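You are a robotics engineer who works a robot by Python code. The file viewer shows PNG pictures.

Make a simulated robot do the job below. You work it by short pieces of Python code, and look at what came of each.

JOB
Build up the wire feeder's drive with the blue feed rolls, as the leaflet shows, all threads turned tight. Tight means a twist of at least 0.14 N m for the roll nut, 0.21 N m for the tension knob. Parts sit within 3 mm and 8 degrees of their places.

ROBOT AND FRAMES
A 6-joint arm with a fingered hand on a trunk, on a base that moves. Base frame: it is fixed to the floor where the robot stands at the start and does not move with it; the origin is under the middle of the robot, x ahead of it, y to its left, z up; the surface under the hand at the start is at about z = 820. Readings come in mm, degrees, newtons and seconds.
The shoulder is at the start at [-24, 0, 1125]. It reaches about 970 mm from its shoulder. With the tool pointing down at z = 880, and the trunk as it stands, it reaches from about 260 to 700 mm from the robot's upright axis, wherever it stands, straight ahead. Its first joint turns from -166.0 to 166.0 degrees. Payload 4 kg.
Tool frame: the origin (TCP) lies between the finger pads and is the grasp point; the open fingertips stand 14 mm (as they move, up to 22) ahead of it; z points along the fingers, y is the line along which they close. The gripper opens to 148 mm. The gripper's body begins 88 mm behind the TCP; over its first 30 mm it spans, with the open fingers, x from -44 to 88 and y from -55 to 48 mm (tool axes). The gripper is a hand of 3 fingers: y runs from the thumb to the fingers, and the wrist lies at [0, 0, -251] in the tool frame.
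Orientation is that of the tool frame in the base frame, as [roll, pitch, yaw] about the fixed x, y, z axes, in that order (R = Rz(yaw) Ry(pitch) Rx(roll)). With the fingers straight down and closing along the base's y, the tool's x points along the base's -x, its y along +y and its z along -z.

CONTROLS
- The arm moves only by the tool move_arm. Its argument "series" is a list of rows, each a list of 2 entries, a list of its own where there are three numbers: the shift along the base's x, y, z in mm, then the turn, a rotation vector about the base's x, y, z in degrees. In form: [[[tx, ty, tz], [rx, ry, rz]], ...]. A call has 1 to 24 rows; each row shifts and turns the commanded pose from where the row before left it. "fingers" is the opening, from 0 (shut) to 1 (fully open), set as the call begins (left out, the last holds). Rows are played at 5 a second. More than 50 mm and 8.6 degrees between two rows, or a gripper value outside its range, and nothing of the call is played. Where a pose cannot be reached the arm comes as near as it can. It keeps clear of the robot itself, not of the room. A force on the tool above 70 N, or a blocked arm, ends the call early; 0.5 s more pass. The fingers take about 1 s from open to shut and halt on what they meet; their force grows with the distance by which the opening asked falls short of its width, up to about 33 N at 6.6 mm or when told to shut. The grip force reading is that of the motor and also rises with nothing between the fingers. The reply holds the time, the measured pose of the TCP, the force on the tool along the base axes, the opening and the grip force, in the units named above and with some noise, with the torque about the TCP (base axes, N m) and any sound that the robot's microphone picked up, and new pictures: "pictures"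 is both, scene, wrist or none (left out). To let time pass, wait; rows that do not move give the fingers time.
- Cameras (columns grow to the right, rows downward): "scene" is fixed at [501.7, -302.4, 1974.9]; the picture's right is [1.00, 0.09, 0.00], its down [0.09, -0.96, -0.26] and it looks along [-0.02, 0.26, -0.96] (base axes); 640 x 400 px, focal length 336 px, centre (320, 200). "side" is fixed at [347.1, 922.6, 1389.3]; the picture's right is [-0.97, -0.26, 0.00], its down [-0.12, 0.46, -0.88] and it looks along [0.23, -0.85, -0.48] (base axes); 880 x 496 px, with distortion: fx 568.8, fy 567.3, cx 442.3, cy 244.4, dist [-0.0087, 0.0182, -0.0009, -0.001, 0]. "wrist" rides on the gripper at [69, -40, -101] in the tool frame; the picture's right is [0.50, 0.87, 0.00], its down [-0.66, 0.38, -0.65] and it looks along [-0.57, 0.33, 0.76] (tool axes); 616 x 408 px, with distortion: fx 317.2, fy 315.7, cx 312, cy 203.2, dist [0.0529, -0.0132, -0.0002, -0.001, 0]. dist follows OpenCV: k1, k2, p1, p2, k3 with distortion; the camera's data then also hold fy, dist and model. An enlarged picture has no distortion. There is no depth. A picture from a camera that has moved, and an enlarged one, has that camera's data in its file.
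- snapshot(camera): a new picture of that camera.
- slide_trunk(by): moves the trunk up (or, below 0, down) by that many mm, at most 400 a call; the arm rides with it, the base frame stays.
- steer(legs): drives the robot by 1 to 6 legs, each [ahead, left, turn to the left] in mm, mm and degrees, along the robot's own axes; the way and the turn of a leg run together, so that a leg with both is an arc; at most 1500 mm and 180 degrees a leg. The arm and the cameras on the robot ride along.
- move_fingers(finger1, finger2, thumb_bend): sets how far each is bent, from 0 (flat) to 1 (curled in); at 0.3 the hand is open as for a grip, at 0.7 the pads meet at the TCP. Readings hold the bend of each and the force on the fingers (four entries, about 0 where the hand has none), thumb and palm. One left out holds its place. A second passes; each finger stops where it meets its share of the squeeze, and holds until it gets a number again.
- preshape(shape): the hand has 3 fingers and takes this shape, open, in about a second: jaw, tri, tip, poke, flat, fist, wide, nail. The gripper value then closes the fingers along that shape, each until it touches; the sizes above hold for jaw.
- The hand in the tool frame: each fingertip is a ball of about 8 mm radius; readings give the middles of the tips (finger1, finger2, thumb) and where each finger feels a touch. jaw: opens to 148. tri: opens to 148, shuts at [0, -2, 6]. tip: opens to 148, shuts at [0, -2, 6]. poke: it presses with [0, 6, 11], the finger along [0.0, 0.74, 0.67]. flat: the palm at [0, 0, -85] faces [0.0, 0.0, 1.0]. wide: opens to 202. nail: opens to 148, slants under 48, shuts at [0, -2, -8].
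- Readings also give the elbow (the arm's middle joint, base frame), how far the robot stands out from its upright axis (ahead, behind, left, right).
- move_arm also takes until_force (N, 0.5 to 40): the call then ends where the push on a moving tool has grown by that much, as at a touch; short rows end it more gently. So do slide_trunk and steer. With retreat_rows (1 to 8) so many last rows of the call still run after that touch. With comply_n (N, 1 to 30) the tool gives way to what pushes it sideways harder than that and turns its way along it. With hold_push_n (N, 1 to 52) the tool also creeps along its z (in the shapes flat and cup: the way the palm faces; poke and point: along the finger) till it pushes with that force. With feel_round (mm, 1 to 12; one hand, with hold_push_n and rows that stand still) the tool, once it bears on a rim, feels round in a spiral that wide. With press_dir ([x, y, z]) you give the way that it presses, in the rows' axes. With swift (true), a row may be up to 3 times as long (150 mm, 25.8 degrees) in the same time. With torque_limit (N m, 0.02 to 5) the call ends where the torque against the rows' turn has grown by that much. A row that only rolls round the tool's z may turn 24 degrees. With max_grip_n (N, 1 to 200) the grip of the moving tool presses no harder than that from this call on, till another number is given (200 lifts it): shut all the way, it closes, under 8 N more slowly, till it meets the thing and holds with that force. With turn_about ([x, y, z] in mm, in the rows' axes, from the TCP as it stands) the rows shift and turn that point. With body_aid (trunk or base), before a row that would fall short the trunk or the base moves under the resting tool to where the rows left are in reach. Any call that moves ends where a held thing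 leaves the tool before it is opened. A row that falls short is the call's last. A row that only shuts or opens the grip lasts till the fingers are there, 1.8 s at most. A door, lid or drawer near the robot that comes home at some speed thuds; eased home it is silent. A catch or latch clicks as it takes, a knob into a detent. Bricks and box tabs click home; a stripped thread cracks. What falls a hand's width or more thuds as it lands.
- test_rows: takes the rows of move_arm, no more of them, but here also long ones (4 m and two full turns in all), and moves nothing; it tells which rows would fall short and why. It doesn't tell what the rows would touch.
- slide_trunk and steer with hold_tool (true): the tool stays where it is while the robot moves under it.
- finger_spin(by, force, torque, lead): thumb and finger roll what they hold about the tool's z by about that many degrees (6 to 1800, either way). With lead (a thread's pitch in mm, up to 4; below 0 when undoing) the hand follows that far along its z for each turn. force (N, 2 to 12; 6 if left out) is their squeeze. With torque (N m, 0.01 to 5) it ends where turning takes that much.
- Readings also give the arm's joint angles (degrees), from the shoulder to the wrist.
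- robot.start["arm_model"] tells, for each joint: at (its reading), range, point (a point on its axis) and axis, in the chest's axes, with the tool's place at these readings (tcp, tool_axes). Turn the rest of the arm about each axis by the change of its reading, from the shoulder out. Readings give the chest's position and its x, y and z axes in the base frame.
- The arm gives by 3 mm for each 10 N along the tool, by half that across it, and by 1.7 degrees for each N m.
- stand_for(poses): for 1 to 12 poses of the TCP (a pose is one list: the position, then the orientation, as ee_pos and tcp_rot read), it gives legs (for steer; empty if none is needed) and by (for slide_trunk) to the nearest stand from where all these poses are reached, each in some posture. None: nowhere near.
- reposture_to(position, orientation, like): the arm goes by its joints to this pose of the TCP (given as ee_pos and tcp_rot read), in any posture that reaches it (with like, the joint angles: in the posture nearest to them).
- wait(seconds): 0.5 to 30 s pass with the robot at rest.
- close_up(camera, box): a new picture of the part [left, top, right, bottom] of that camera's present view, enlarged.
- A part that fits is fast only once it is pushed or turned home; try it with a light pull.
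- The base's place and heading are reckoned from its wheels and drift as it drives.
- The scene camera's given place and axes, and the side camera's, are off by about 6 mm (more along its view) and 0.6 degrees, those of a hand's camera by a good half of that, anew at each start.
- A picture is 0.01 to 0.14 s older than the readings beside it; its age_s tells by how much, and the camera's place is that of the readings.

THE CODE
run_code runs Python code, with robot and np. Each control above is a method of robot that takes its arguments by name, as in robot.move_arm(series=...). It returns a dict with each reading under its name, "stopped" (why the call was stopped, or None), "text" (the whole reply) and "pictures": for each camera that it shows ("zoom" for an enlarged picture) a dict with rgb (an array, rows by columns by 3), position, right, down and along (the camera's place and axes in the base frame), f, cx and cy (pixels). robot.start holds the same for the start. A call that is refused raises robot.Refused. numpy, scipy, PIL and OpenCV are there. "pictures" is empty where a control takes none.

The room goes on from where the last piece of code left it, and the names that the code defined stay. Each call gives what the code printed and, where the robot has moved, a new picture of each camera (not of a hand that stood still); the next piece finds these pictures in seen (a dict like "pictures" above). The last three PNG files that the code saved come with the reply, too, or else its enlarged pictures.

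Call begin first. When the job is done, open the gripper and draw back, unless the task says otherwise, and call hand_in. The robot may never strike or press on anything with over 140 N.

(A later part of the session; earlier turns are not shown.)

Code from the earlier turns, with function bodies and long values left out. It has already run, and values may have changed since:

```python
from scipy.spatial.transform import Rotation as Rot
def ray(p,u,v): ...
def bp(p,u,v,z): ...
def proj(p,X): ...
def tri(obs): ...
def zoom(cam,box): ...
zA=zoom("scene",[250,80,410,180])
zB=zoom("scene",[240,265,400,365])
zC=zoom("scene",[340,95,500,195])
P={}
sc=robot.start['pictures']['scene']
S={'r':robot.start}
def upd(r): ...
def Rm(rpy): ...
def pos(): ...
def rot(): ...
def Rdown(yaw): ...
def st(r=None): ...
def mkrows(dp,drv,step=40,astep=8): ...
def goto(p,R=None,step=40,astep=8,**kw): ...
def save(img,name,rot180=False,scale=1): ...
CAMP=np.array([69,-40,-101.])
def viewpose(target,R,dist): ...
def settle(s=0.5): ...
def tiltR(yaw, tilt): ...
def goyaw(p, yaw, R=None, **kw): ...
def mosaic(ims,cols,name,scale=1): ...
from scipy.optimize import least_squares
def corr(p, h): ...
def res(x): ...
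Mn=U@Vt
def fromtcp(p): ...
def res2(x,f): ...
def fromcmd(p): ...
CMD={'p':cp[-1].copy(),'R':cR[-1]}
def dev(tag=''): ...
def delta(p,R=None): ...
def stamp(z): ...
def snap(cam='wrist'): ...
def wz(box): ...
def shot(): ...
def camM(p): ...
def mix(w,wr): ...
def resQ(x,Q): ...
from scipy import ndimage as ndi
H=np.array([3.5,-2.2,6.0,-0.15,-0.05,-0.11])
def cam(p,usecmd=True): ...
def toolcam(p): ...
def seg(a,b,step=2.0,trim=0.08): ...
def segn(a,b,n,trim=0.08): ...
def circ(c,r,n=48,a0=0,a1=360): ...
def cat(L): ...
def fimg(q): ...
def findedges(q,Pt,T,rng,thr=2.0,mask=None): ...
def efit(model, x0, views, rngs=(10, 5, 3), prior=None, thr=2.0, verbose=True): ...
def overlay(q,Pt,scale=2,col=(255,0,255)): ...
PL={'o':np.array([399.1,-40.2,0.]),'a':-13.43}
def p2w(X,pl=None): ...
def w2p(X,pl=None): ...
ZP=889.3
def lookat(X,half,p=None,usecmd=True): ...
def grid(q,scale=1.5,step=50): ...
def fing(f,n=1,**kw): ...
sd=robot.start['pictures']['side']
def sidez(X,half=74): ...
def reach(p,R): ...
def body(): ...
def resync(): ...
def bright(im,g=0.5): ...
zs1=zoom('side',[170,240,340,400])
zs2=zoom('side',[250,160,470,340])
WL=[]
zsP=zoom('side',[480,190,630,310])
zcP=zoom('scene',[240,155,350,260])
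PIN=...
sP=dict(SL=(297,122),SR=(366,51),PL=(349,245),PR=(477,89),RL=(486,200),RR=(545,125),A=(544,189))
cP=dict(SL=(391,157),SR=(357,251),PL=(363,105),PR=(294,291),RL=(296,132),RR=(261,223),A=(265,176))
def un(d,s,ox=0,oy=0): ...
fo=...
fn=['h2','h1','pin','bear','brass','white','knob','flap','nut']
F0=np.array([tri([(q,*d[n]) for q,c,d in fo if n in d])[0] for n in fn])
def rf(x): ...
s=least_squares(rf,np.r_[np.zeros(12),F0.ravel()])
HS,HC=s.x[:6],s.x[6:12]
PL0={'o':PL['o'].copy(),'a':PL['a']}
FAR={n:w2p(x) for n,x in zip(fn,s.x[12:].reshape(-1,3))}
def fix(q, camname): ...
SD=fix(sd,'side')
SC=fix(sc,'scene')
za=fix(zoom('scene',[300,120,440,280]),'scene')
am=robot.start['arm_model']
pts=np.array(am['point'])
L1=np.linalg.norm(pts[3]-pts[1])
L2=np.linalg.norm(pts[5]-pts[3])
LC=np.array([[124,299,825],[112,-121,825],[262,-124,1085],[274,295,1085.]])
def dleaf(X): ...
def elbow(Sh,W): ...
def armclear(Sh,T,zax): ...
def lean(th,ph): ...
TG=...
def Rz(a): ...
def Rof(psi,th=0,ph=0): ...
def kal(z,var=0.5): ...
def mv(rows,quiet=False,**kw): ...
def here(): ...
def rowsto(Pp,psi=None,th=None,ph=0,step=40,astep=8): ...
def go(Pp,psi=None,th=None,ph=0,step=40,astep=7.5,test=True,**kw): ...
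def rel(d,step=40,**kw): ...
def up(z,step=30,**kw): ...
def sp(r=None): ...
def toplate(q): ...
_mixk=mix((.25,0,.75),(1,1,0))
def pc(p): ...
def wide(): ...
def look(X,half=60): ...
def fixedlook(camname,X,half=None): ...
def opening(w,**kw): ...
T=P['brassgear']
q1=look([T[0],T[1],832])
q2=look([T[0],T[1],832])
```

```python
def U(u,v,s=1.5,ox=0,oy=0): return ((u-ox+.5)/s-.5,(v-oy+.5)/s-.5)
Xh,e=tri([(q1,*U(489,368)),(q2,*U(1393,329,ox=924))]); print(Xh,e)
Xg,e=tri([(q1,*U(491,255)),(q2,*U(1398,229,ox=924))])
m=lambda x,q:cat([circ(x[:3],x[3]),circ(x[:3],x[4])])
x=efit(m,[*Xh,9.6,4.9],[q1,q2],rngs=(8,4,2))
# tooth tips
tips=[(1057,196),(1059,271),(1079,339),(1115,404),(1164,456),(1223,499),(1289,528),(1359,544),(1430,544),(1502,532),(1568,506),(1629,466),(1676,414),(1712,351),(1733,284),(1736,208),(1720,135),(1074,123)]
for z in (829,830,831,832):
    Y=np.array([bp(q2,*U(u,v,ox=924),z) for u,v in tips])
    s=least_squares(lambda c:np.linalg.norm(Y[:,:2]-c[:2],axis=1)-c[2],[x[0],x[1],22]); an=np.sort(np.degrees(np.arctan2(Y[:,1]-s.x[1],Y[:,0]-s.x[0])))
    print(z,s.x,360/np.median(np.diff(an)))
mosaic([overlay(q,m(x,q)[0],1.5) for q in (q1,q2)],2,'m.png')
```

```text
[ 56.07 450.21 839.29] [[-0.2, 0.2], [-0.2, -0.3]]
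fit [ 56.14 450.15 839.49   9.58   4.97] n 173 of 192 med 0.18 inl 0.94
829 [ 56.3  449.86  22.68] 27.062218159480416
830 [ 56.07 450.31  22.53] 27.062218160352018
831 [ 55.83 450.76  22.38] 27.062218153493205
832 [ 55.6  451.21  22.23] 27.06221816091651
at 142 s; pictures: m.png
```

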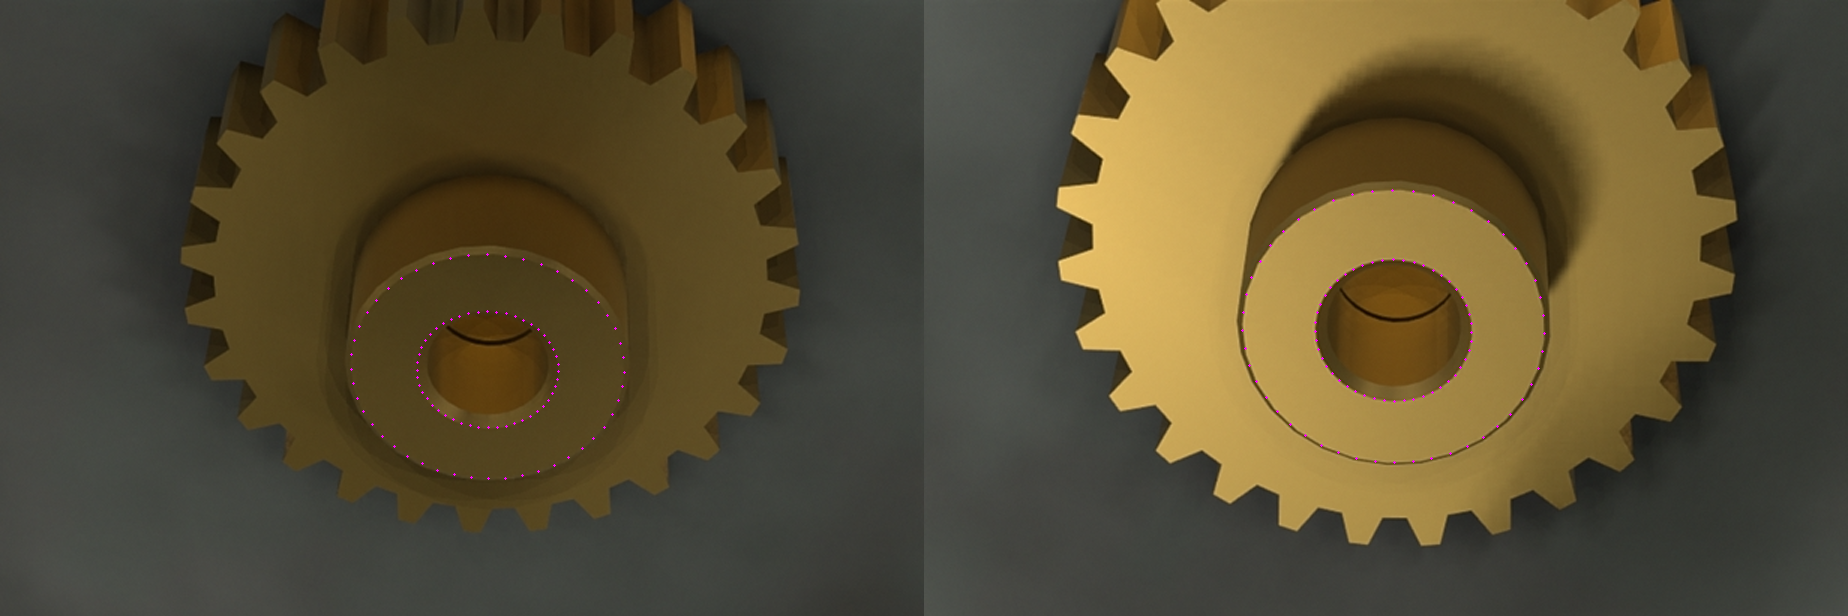

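```python
G=np.array([56.1,450.2])
go([G[0],G[1],845],psi=-30,step=15); settle(); sp()
r=rel([0,0,-14],step=1,until_force=2.5); sp(); print(r['text'])
r=settle(1); sp(); print(r['finger forces'],r['fingertips'])
```

```text
t 144.0 P [ 55.9 449.4 844.4] cmd [ 56.1 450.  844.8] F [-0.3 -0.3  0.3] T [-0.   -0.03 -0.01] w 70.0 gf 0.0 stop None []
STOPPED stopped in row 13: the force on the tool changed by as much as was asked; the commanded pose now lies on the row's line, as far along as the tool got []
t 147.1 P [ 54.8 448.5 835.8] cmd [ 56.1 450.  835.8] F [-0.8 -0.5 -0.9] T [-0.01 -0.01 -0.02] w 70.0 gf 0.1 stop stopped in row 13: the force on the tool changed by as much as was asked; the commanded pose now lies on the row's line, as far along as the tool got []
t: 147.1
ee_pos: [556.6, 383.3, 835.8]
tcp_rot: [-179.7, 0.1, 106.8]
wrist_force: [-0.9, -0.3, -0.9]
ft_torque: [-0.01, -0.01, -0.02]
gripper_width: 70.0
grip_force: 0.1
shape: tip
bend: [0.51, 0.51, 0.51]
finger forces: [0.0, 0.0, 0.1, 0.1, 0.0, 0.0]
fingertips: [[37.2, 21.4, 6.3], [-36.5, 20.9, 6.1], [0.2, -43.0, 6.6]]
joint angles: [-34.1, 70.7, 0.0, 48.3, -2.5, 58.4, 18.6]
elbow: [301.3, 203.5, 1238.5]
joints allow a turn about the tool's z of: [150.0, -190.0]
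trunk travel left (down, up): [-318.0, -1.0]
robot x, y, heading: [-1.2, 2.2, -0.0]
stands out: [620.0, 260.0, 464.0, 260.0]
chest position: [-35.7, 0.1, 1171.8]
chest axes: [[0.9979, 0.0, -0.0655], [0.0, 1.0, 0.0], [0.0655, 0.0, 0.9979]]
stopped in row 13: the force on the tool changed by as much as was asked; the commanded pose now lies on the row's line, as far along as the tool got
t 148.1 P [ 56.7 450.1 836.9] cmd [ 56.1 450.  835.8] F [ 0.5  0.  -0.2] T [0.02 0.   0.01] w 70.0 gf 0.0 stop None []
[0.1, 0.0, 0.0, 0.0, 0.1, 0.1] [[37.2, 21.4, 6.3], [-36.5, 20.9, 6.1], [0.2, -43.0, 6.6]]
at 148 s; pictures: scene, wrist, side
```

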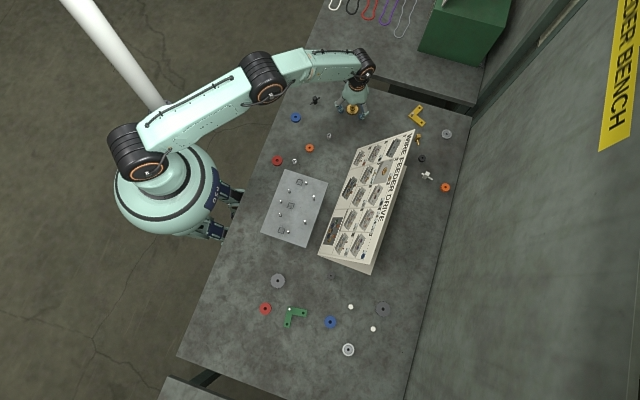

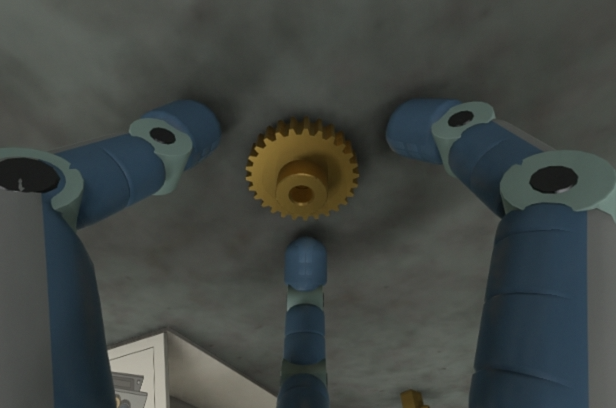

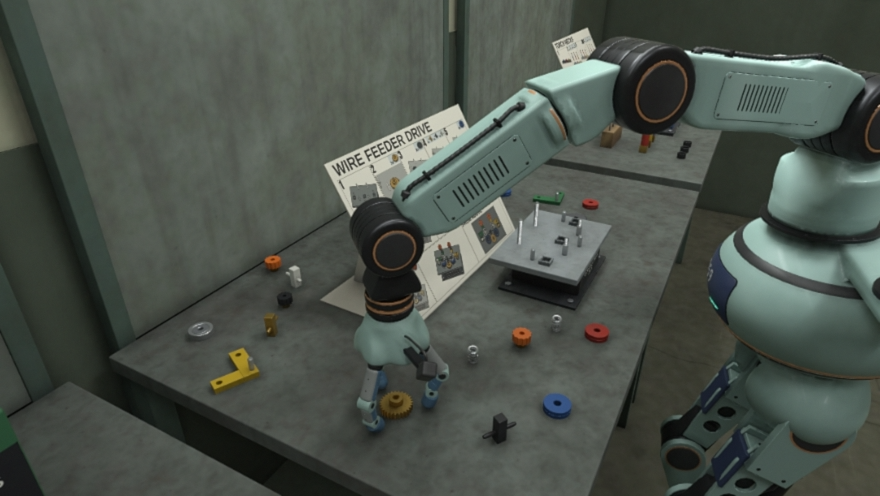

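```python
CMD['p'][2]=836.3
up(846.5); opening(30); settle(); 
q=look([*G,839.5]); x=efit(lambda x,q:cat([circ([x[0],x[1],839.6],9.6),circ([x[0],x[1],839.6],4.97)]),G,[q],rngs=(25,10,4,2))
up(844.6); sp()
r=fing(0,n=2,max_grip_n=14); sp(); print(r['finger forces'],r['fingertips'])
up(855,step=4); sp(); up(900); settle(); sp()
def tview(half=75,z=10):
    c=proj(toolcam(robot.start['pictures']['wrist']),[0,0,z])[0]; hh=half*408/616
    return toolcam(wz([c[0]-half,c[1]-hh,c[0]+half,c[1]+hh]))
t1=tview()
x=efit(lambda x,q:cat([circ(x,9.6),circ(x,4.97)]),[0,0,5],[t1],rngs=(20,10,4,2))
save(overlay(t1,cat([circ(x,9.6),circ(x,4.97),circ(x+[0,0,9.8],22.5)])[0]),'a1.png')
```

```text
fit [ 55.9  448.93] n 83 of 96 med 0.55 inl 0.78
t 152.0 P [ 55.5 449.1 843. ] cmd [ 55.9 449.7 844. ] F [ 0.7 -0.5  0.1] T [ 0.01 -0.05 -0.03] w 30.9 gf 0.2 stop None []
t 153.2 P [ 56.8 449.3 843.9] cmd [ 55.9 449.7 844. ] F [ 0.5 -0.7  2.4] T [ 0.   -0.1  -0.02] w 24.0 gf 13.8 stop None []
[13.2, 15.3, 0.1, 0.0, 12.4, 0.0] [[18.9, 9.3, 6.2], [-17.5, 9.8, 6.9], [0.0, -19.9, 6.1]]
t 154.3 P [ 55.7 448.2 853.6] cmd [ 55.9 449.4 854.6] F [-0.3  0.8  0.1] T [ 0.   -0.02  0.02] w 24.0 gf 14.7 stop None []
t 155.7 P [ 54.8 449.5 900.2] cmd [ 55.6 449.5 900.1] F [ 0.7  0.3 -1.4] T [ 0.01 -0.02  0.01] w 23.6 gf 14.3 stop None []
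fit [ 1.02 -1.31  4.81] n 88 of 96 med 0.14 inl 0.98
at 156 s; pictures: scene, wrist, side, a1.png
```

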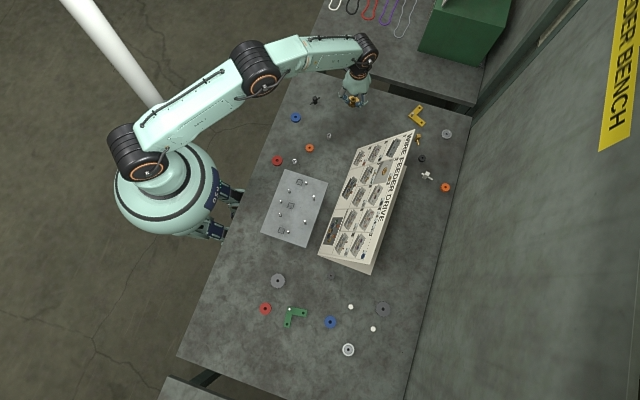

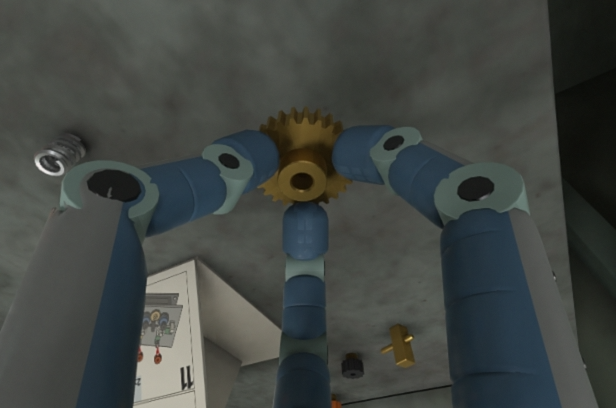

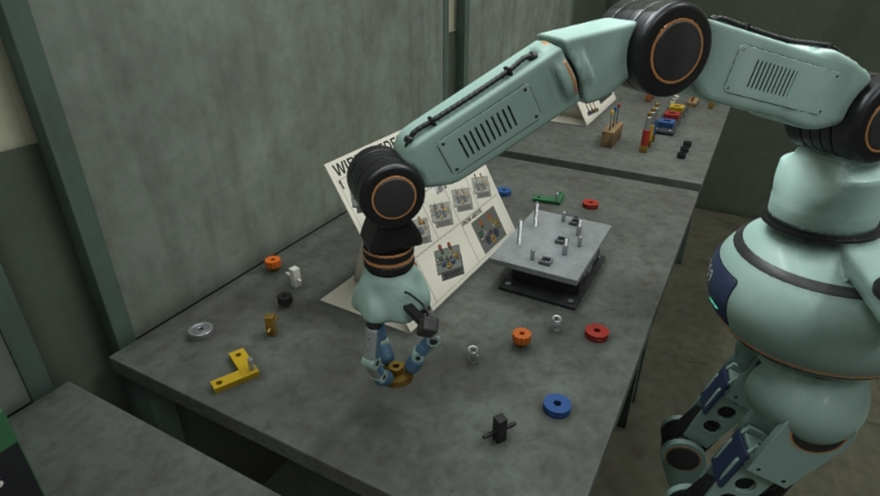

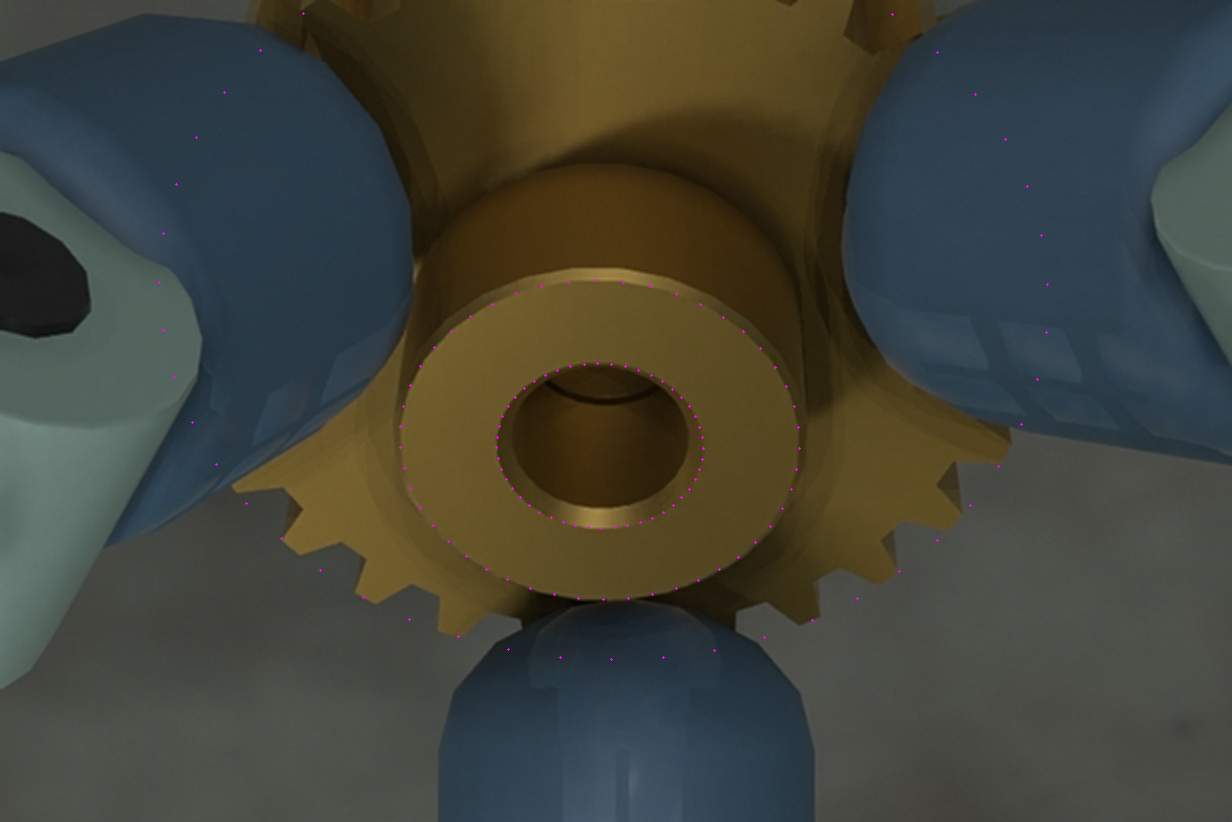

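```python
HELD=np.array([1.0,-1.3,0])
def tcpfor(X,psi=None,held=None):
    R=Rz(-PL['a'])*Rof(S['psi'] if psi is None else psi); h=HELD if held is None else held
    return np.array(X,float)-R.apply([h[0],h[1],0])
def pinmodel(c,ztop,rt,r,zb,q,ch=1.2):
    # top face, near half of the base, the two flanks
    d=q['position'][:2]-np.array(c[:2]); a=np.degrees(np.arctan2(d[1],d[0])); n=np.array([-d[1],d[0],0])/np.linalg.norm(d)
    C0=np.array([c[0],c[1],0.])
    L=[circ([c[0],c[1],ztop],rt,40)]
    if zb is not None: L+=[circ([c[0],c[1],zb],r,12,a-60,a+60)]+[segn(C0+s*r*n+[0,0,zb+2],C0+s*r*n+[0,0,ztop-ch-1],8) for s in(1,-1)]
    return cat(L)
def findpin(X,rt=2.8,r=4,zb=ZP,show='a1.png',rngs=(14,7,3,2)):
    q=look([X[0],X[1],X[2]-8]); m=lambda x,q:pinmodel(x,X[2],rt,r,zb,q)
    x=efit(m,X[:2],[q],rngs=rngs,thr=0.8); 
    if show: save(overlay(q,m(x,q)[0],1.5),show)
    print('pin off',x-np.array(X[:2])); return x
up(990); go(tcpfor([PIN['A'][0],PIN['A'][1],985],0),psi=0); settle(); sp()
pa=findpin(PIN['A'])
t1=tview(); x=efit(lambda x,q:cat([circ(x,9.6),circ(x,4.97)]),[1,-1.3,4.8],[t1],rngs=(10,4,2))
```

```text
t 160.1 P [-58.9   1.6 983.6] cmd [-58.1   1.2 983.8] F [-0.2  0.1 -1.8] T [ 0.02  0.   -0.01] w 23.3 gf 13.5 stop None []
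fit [-59.31  -0.25] n 49 of 68 med 0.21 inl 0.9
pin off [-0.61 -0.25]
fit [ 0.9  -1.05  4.86] n 86 of 96 med 0.19 inl 0.88
at 160 s; pictures: scene, wrist, side, a1.png
```

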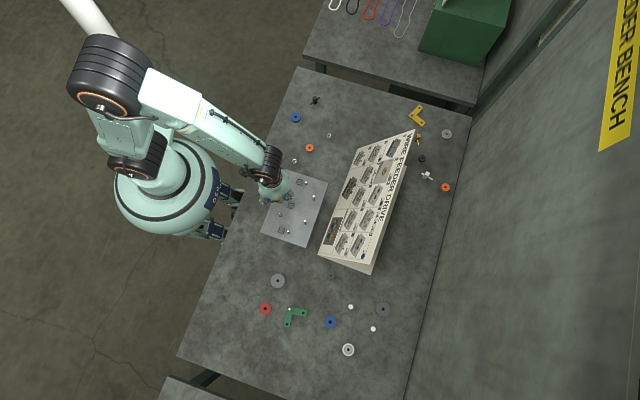

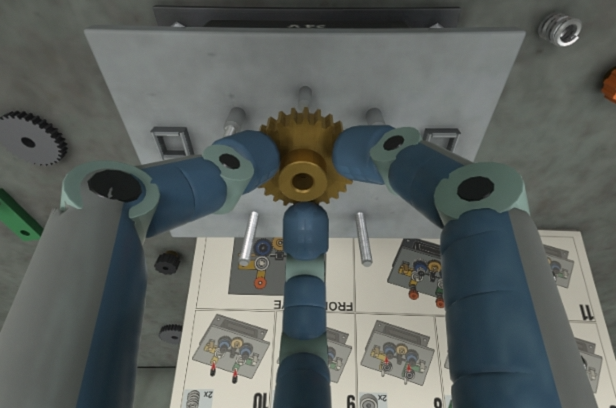

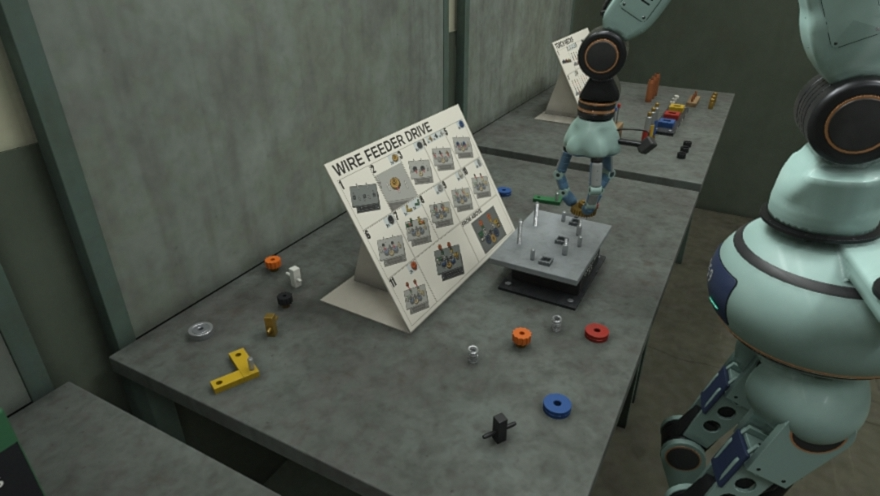

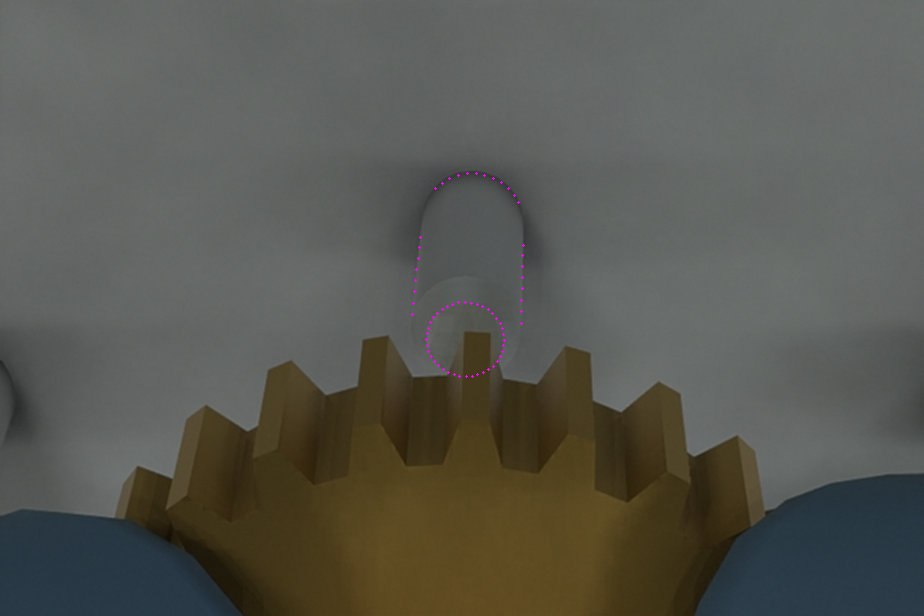

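```python
HELD=np.array([0.9,-1.05,0])
go(tcpfor([pa[0],pa[1],938]),step=20); settle(); sp()
r=rel([0,0,-29],step=1.5,until_force=4); sp(); settle(); sp()
save(fixedlook('side',[-58,0,905])['rgb'],'a1.png')
```

```text
t 161.7 P [-56.5   0.6 938.5] cmd [-57.4   0.4 938.1] F [-0.3 -0.4 -2. ] T [ 0.   -0.02  0.02] w 23.3 gf 13.9 stop None []
STOPPED stopped in row 5: the force on the tool changed by as much as was asked; the commanded pose now lies on the row's line, as far along as the tool got []
t 163.3 P [-58.1   0.2 934.6] cmd [-57.4   0.4 934.6] F [ 0.5 -0.1  0.1] T [0.   0.   0.03] w 23.2 gf 14.2 stop stopped in row 5: the force on the tool changed by as much as was asked; the commanded pose now lies on the row's line, as far along as the tool got []
t 163.8 P [-58.2   0.7 934.9] cmd [-57.4   0.4 934.6] F [-0.2  0.4 -2.1] T [0.01 0.02 0.01] w 23.2 gf 14.4 stop None []
at 164 s; pictures: scene, wrist, side, a1.png
```

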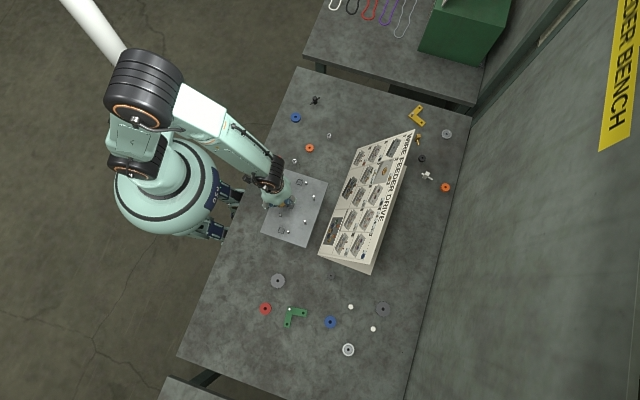

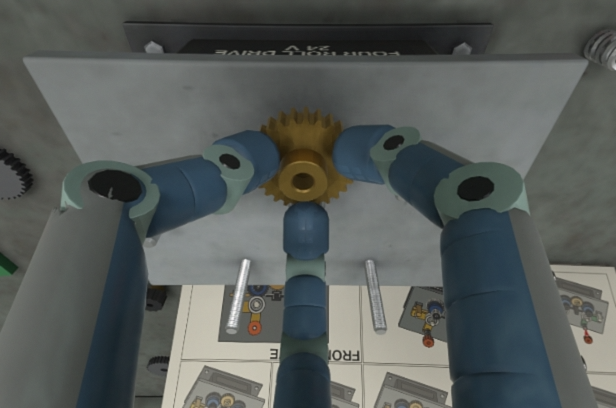

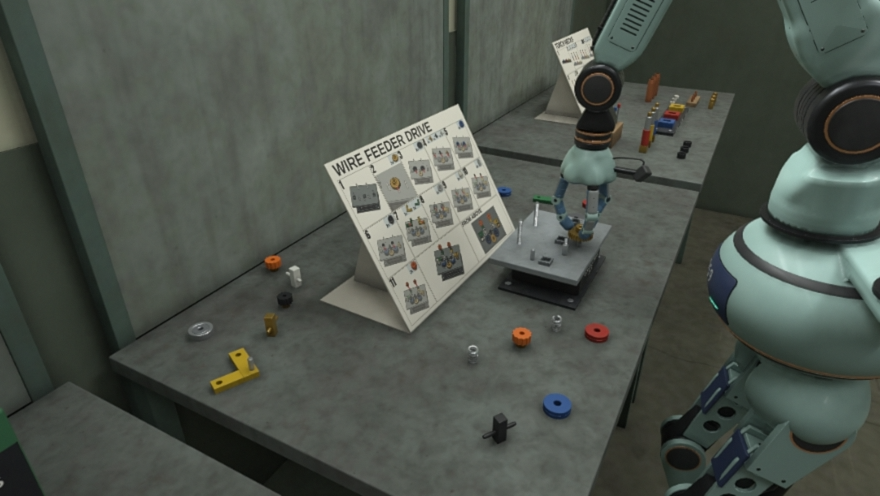

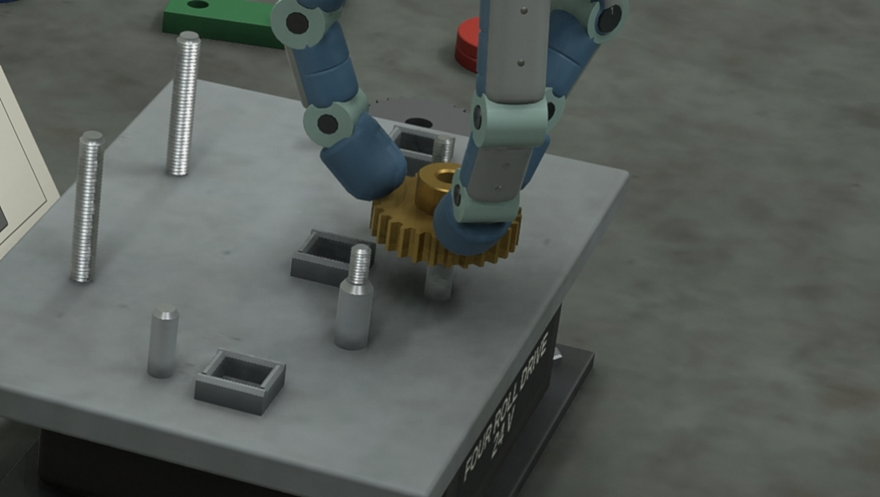

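```python
qs=fixedlook('side',[-58,0,905]); qc=fixedlook('scene',[-58,0,905])
A=PIN['A']
mod=cat([circ([A[0],A[1],929.5],9.6),circ([A[0],A[1],929.5],5,24),circ([A[0],A[1],ZP],4,24),circ([A[0],A[1],919.7],22.5,90),circ(PIN['RL'],2,12),circ(PIN['PL'],2.8,12),circ(PIN['SL'],2.8,12)])[0]
save(overlay(qs,mod,3)[300:1200,300:1800],'a1.png')
t1=tview(); x=efit(lambda x,q:cat([circ(x,9.6),circ(x,4.97)]),[1,-1.3,4.8],[t1],rngs=(10,4,2))
def platemodel(x,q=None,zoff=0):
    c=np.array([[-90,-117,ZP],[70,-117,ZP],[70,117,ZP],[-90,117,ZP]])
    L=[segn(c[i],c[(i+1)%4],60,0.03) for i in range(4)]
    Pt,T=cat(L); R=Rz(x[2]); return R.apply(Pt)+[x[0],x[1],x[3] if len(x)>3 else 0],R.apply(T)
w=wide(); save(overlay(w,np.vstack([platemodel([0,0,0])[0],mod]),2),'a2.png')
```

```text
fit [ 1.05 -0.98  4.83] n 84 of 96 med 0.23 inl 0.89
at 164 s; pictures: a1.png, a2.png
```

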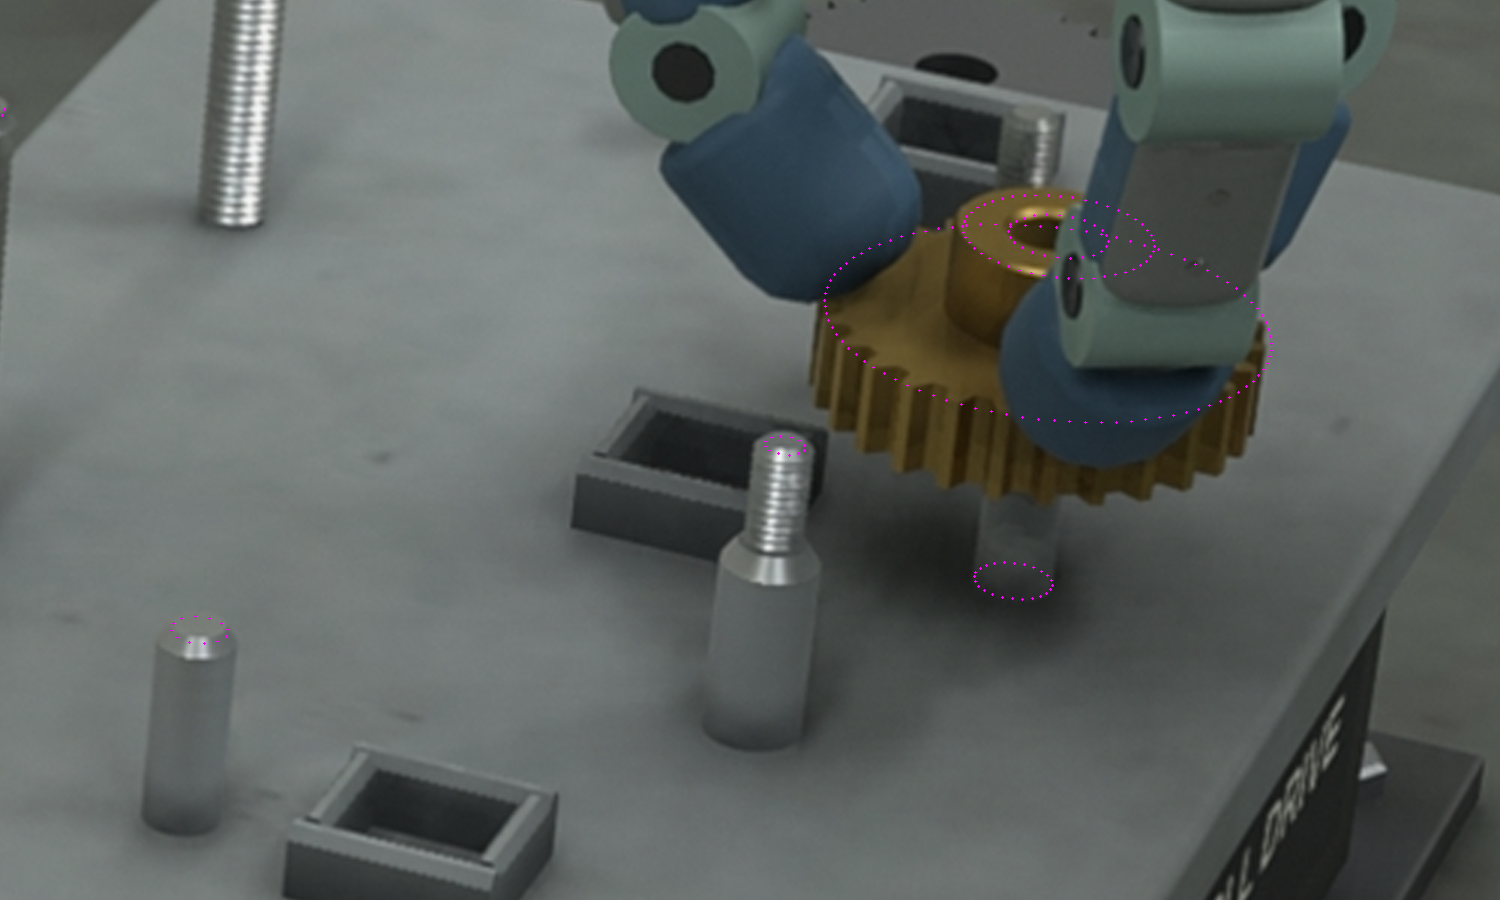

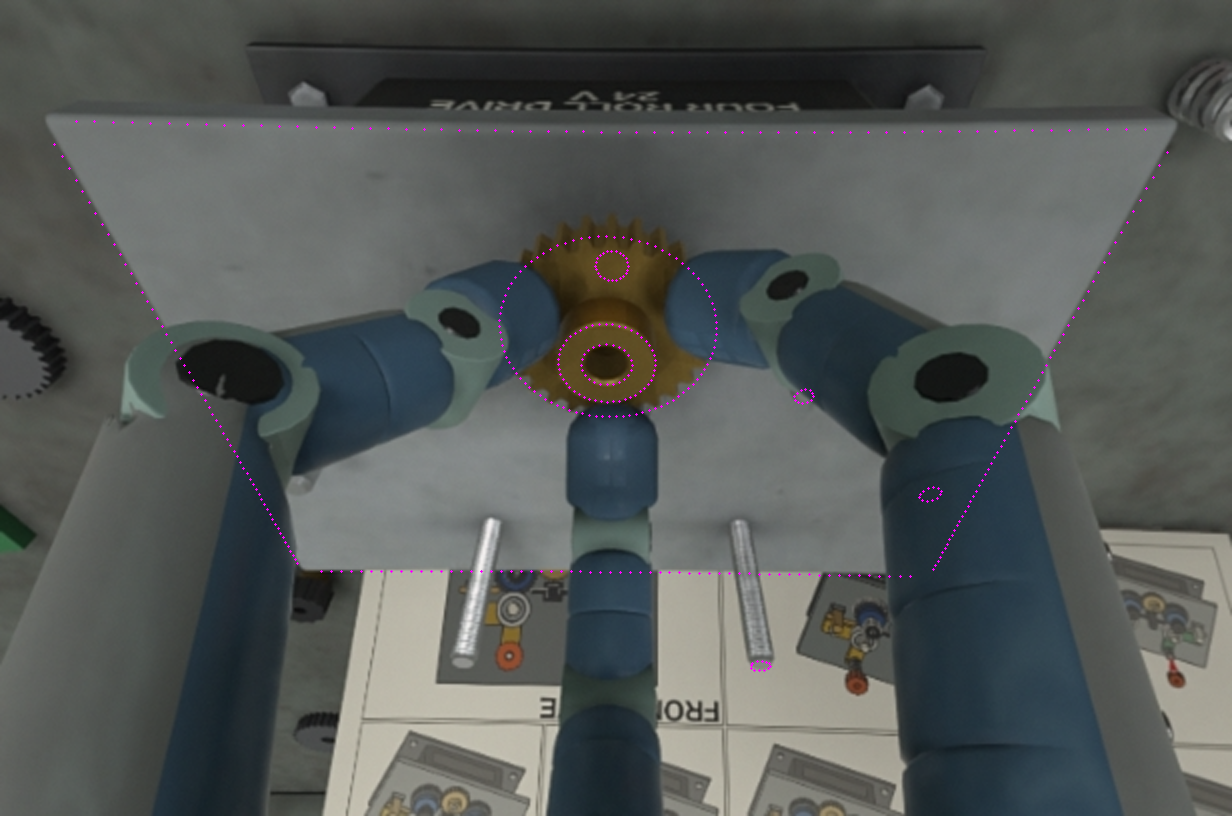

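```python
rel([-0.6,0.4,1.0]); settle(); sp()
r=mv([[[0,0,0],[0,0,0]]]*3,hold_push_n=7,feel_round=2.5); sp(); print(r['text'].split('\n')[-1]); settle(); sp()
save(fixedlook('side',[-58,0,905])['rgb'],'a1.png')
```

```text
t 164.8 P [-57.4   0.6 936.9] cmd [-57.8   0.7 936.4] F [ 1.1  0.6 -1.5] T [0.02 0.   0.  ] w 23.2 gf 13.5 stop None []
t 184.1 P [-57.9   0.5 913.2] cmd [-57.9   0.5 913.2] F [-0.9 -0.1  2.9] T [0.05 0.07 0.02] w 24.4 gf 13.8 stop None []
chest axes: [[0.9979, 0.0, -0.0653], [0.0, 1.0, 0.0], [0.0653, 0.0, 0.9979]]
t 184.6 P [-57.9   0.5 913.2] cmd [-57.9   0.5 913.2] F [-1.9 -0.2  3.2] T [0.06 0.08 0.03] w 24.4 gf 14.0 stop None []
at 185 s; pictures: scene, wrist, side, a1.png
```

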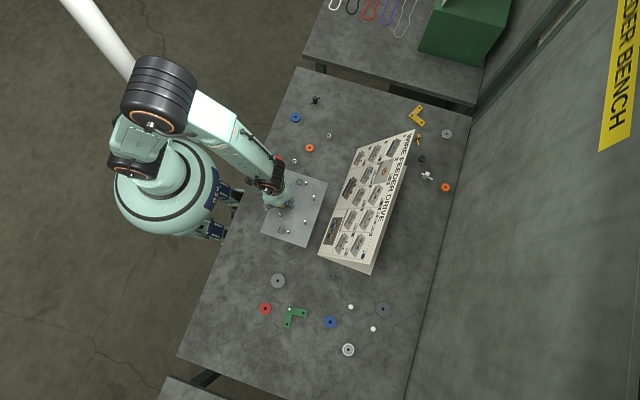

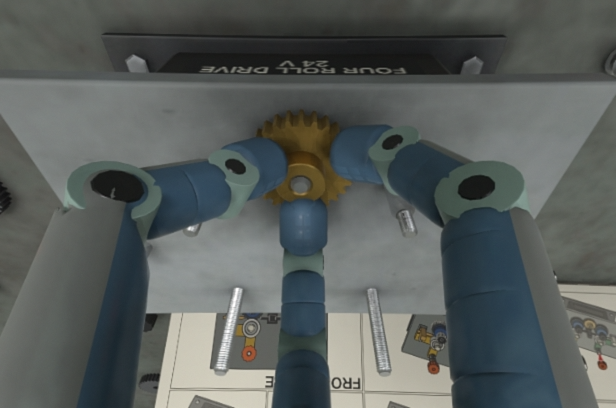

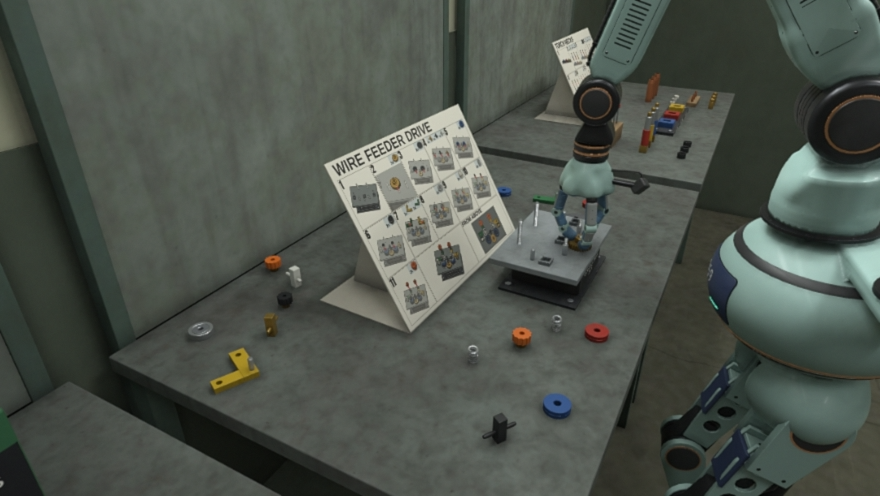

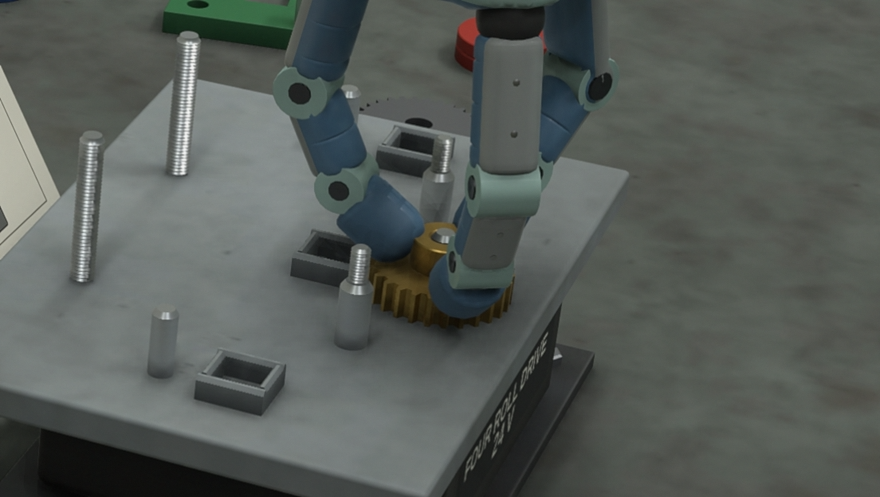

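```python
print([l for l in r['text'].split('\n') if ':' not in l or 'felt' in l or 'sank' in l], r.keys())
t1=tview(); x=efit(lambda x,q:cat([circ(x,9.6),circ(x,4.97)]),[1,-1.3,4.8],[t1],rngs=(20,10,4,2))
opening(36); sp(); up(965,step=15); opening(66); settle()
q=look([A[0],A[1],900],70); x=efit(lambda x,q:cat([circ(x,9.6),circ(x,4.97)]),[A[0],A[1],907],[q],rngs=(14,8,4,2))
save(overlay(q,cat([circ([A[0],A[1],907.1],9.6),circ([A[0],A[1],897.3],22.5,90)])[0],1.5),'a1.png')
T=P['gear1']; up(990); go([T[0],T[1],990],psi=-40); up(890); settle()
q1=look([T[0],T[1],828],70); save(q1['rgb'],'a2.png',scale=1.5)
```

```text
[] dict_keys(['stopped', 'text', 't', 'ee_pos', 'tcp_rot', 'wrist_force', 'mean force', 'ft_torque', 'gripper_width', 'grip_force', 'shape', 'bend', 'finger forces', 'fingertips', 'touch', 'joint angles', 'elbow', "joints allow a turn about the tool's z of", 'the tool went since the first touch', 'trunk travel left (down, up)', 'robot x, y, heading', 'stands out', 'chest position', 'chest axes', 'pictures'])
fit [-3.24  1.01  9.14] n 43 of 96 med 0.34 inl 0.77
t 187.5 P [-57.5   3.1 916.2] cmd [-57.9   0.5 913.2] F [ 1.1 -0.   0.3] T [0.01 0.   0.  ] w 35.8 gf 0.0 stop None []
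fit [-59.41  -0.13 909.04] n 96 of 96 med 0.1 inl 0.99
at 195 s; pictures: scene, wrist, side, a1.png, a2.png
```

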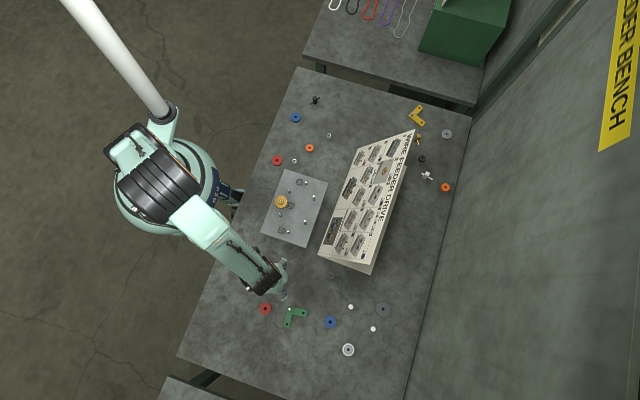

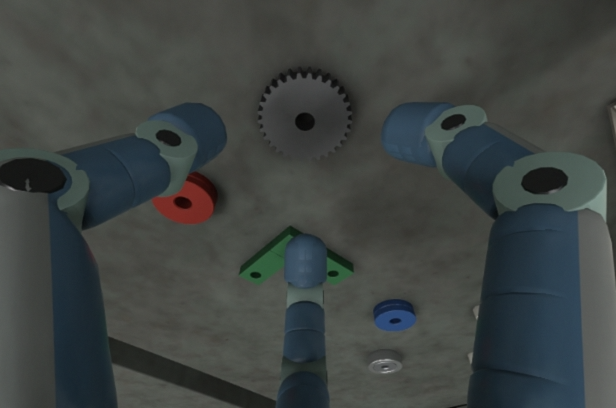

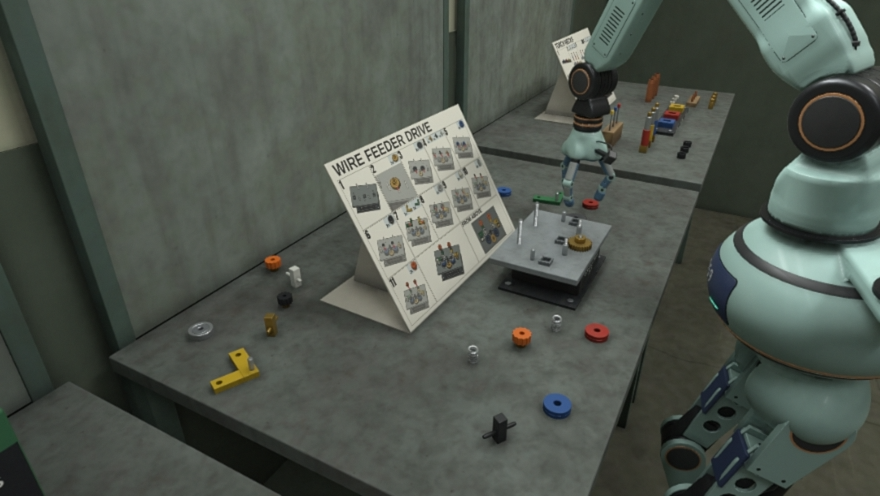

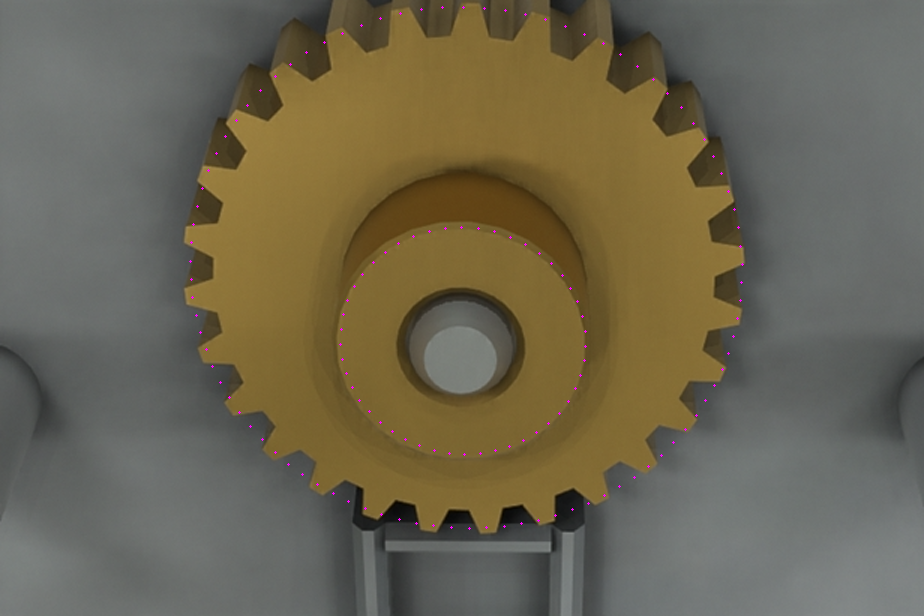

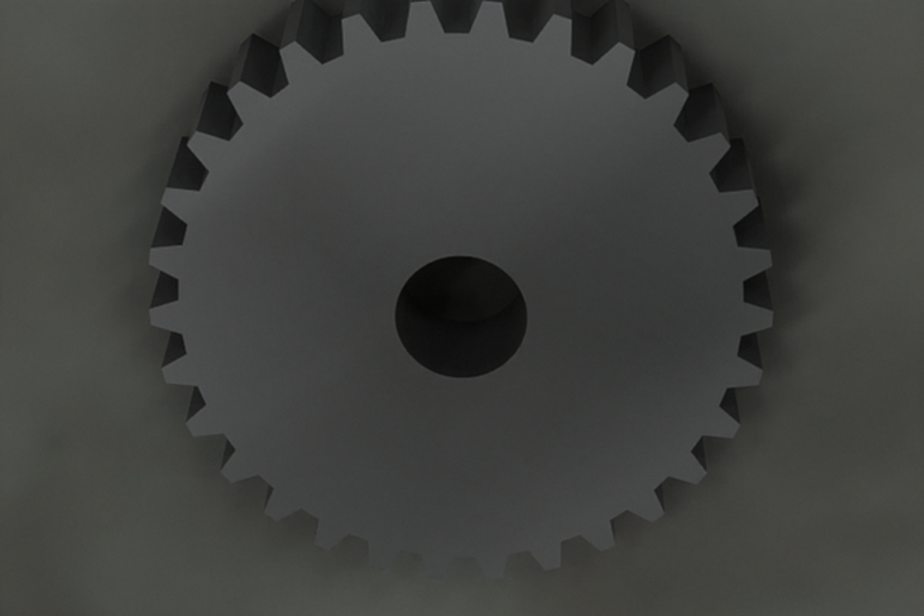

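```python
def gearmodel(c,N,rt,rr,ph,wt=1.4,wr=2.9,rh=None):
    L=[]
    for k in range(N):
        a=np.radians(ph+360*k/N); e=np.array([np.cos(a),np.sin(a),0]); t=np.array([-e[1],e[0],0]); c=np.array(c,float)
        L+=[segn(c+rr*e+s*wr/2*t,c+rt*e+s*wt/2*t,2,0.3) for s in(1,-1)]+[segn(c+rt*e-wt/2*t,c+rt*e+wt/2*t,1,0.5)]
    if rh: L.append(circ(c,rh,60))
    return cat(L)
def phase(q,c,r,Ns):
    t=np.radians(np.arange(0,360,0.25)); uv=proj(q,np.array(c)+r*np.stack([np.cos(t),np.sin(t),0*t],1))
    im=fimg(q); Hh,W=im.shape[:2]
    def samp(rr):
        uv=proj(q,np.array(c)+rr*np.stack([np.cos(t),np.sin(t),0*t],1))
        return np.stack([ndi.map_coordinates(im[...,k],[uv[:,1],uv[:,0]],order=1,mode='nearest') for k in range(3)],1),(uv[:,0]>0)&(uv[:,0]<W)&(uv[:,1]>0)&(uv[:,1]<Hh)
    a,ok=samp(r); b,ok2=samp(r-2.5)
    d=np.tanh(np.linalg.norm(a-b,axis=1)/10); d=(ndi.uniform_filter1d(d,48,mode='wrap')-d)*(ok&ok2)
    F={N:(d*np.exp(1j*N*t)).sum() for N in Ns}; N=max(F,key=lambda n:abs(F[n]))
    return N,np.degrees(np.angle(F[N]))/N,abs(F[N])
qA=q
xh=efit(lambda x,q:circ([x[0],x[1],829.8],x[2]),[*bp(q1,*U(461,316),829.8)[:2],5.3],[q1],rngs=(8,4,2))
print(phase(q1,[xh[0],xh[1],829.8],23.9,range(26,36)))
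N,ph,_=phase(q1,[xh[0],xh[1],829.8],23.9,range(26,36))
xg=efit(lambda x,q:gearmodel([x[0],x[1],829.8],N,x[3],x[3]-2.4,x[2],x[4],x[5],rh=xh[2]),[xh[0],xh[1],ph,25,1.4,2.9],[q1],rngs=(5,3,2),thr=1)
cB=bp(qA,*U(464,272),897.3)
xB=efit(lambda x,q:cat([circ(x,9.6),circ(x,4.97)]),[A[0],A[1],907],[qA],rngs=(14,8,4,2))
print(phase(qA,xB-[0,0,9.8],21.4,range(24,32)))
NB,phB,_=phase(qA,xB-[0,0,9.8],21.4,range(24,32))
xb=efit(lambda x,q:gearmodel([x[0],x[1],xB[2]-9.8],NB,x[3],x[3]-2.4,x[2],x[4],x[5]),[xB[0],xB[1],phB,22.5,1.4,2.9],[qA],rngs=(5,3,2),thr=1)
qs=fixedlook('side',[-58,0,905])
mod=cat([circ([A[0],A[1],907.1],9.6),circ([A[0],A[1],ZP],22.5,90),circ([A[0],A[1],897.3],22.5,90),circ(A,2.8,12)])[0]
save(overlay(qs,mod,3)[500:1100,900:1800],'a1.png')
mosaic([overlay(q1,gearmodel([xg[0],xg[1],829.8],N,xg[3],xg[3]-2.4,*xg[[2,4,5]],rh=xh[2])[0],1.5),overlay(qA,gearmodel([xb[0],xb[1],xB[2]-9.8],NB,xb[3],xb[3]-2.4,*xb[[2,4,5]])[0],1.5)],2,'m.png')
print(pos()-CMD['p'],CMD['var'])
```

```text
fit [  13.81 -244.48    5.26] n 48 of 48 med 0.03 inl 1.0
(30, np.float64(2.1975967152077613), np.float64(252.20399333378828))
fit [  13.81 -244.48    2.16   24.87    1.38    2.93] n 202 of 210 med 0.12 inl 1.0
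fit [-59.41  -0.13 909.04] n 96 of 96 med 0.1 inl 0.99
(27, np.float64(4.763833958938927), np.float64(236.02454984012812))
fit [-59.5   -0.14   4.78  22.64   1.39   2.92] n 134 of 135 med 0.11 inl 1.0
[ 1.61  1.02 -0.51] [0.18 0.18 0.18]
at 195 s; pictures: a1.png, m.png
```

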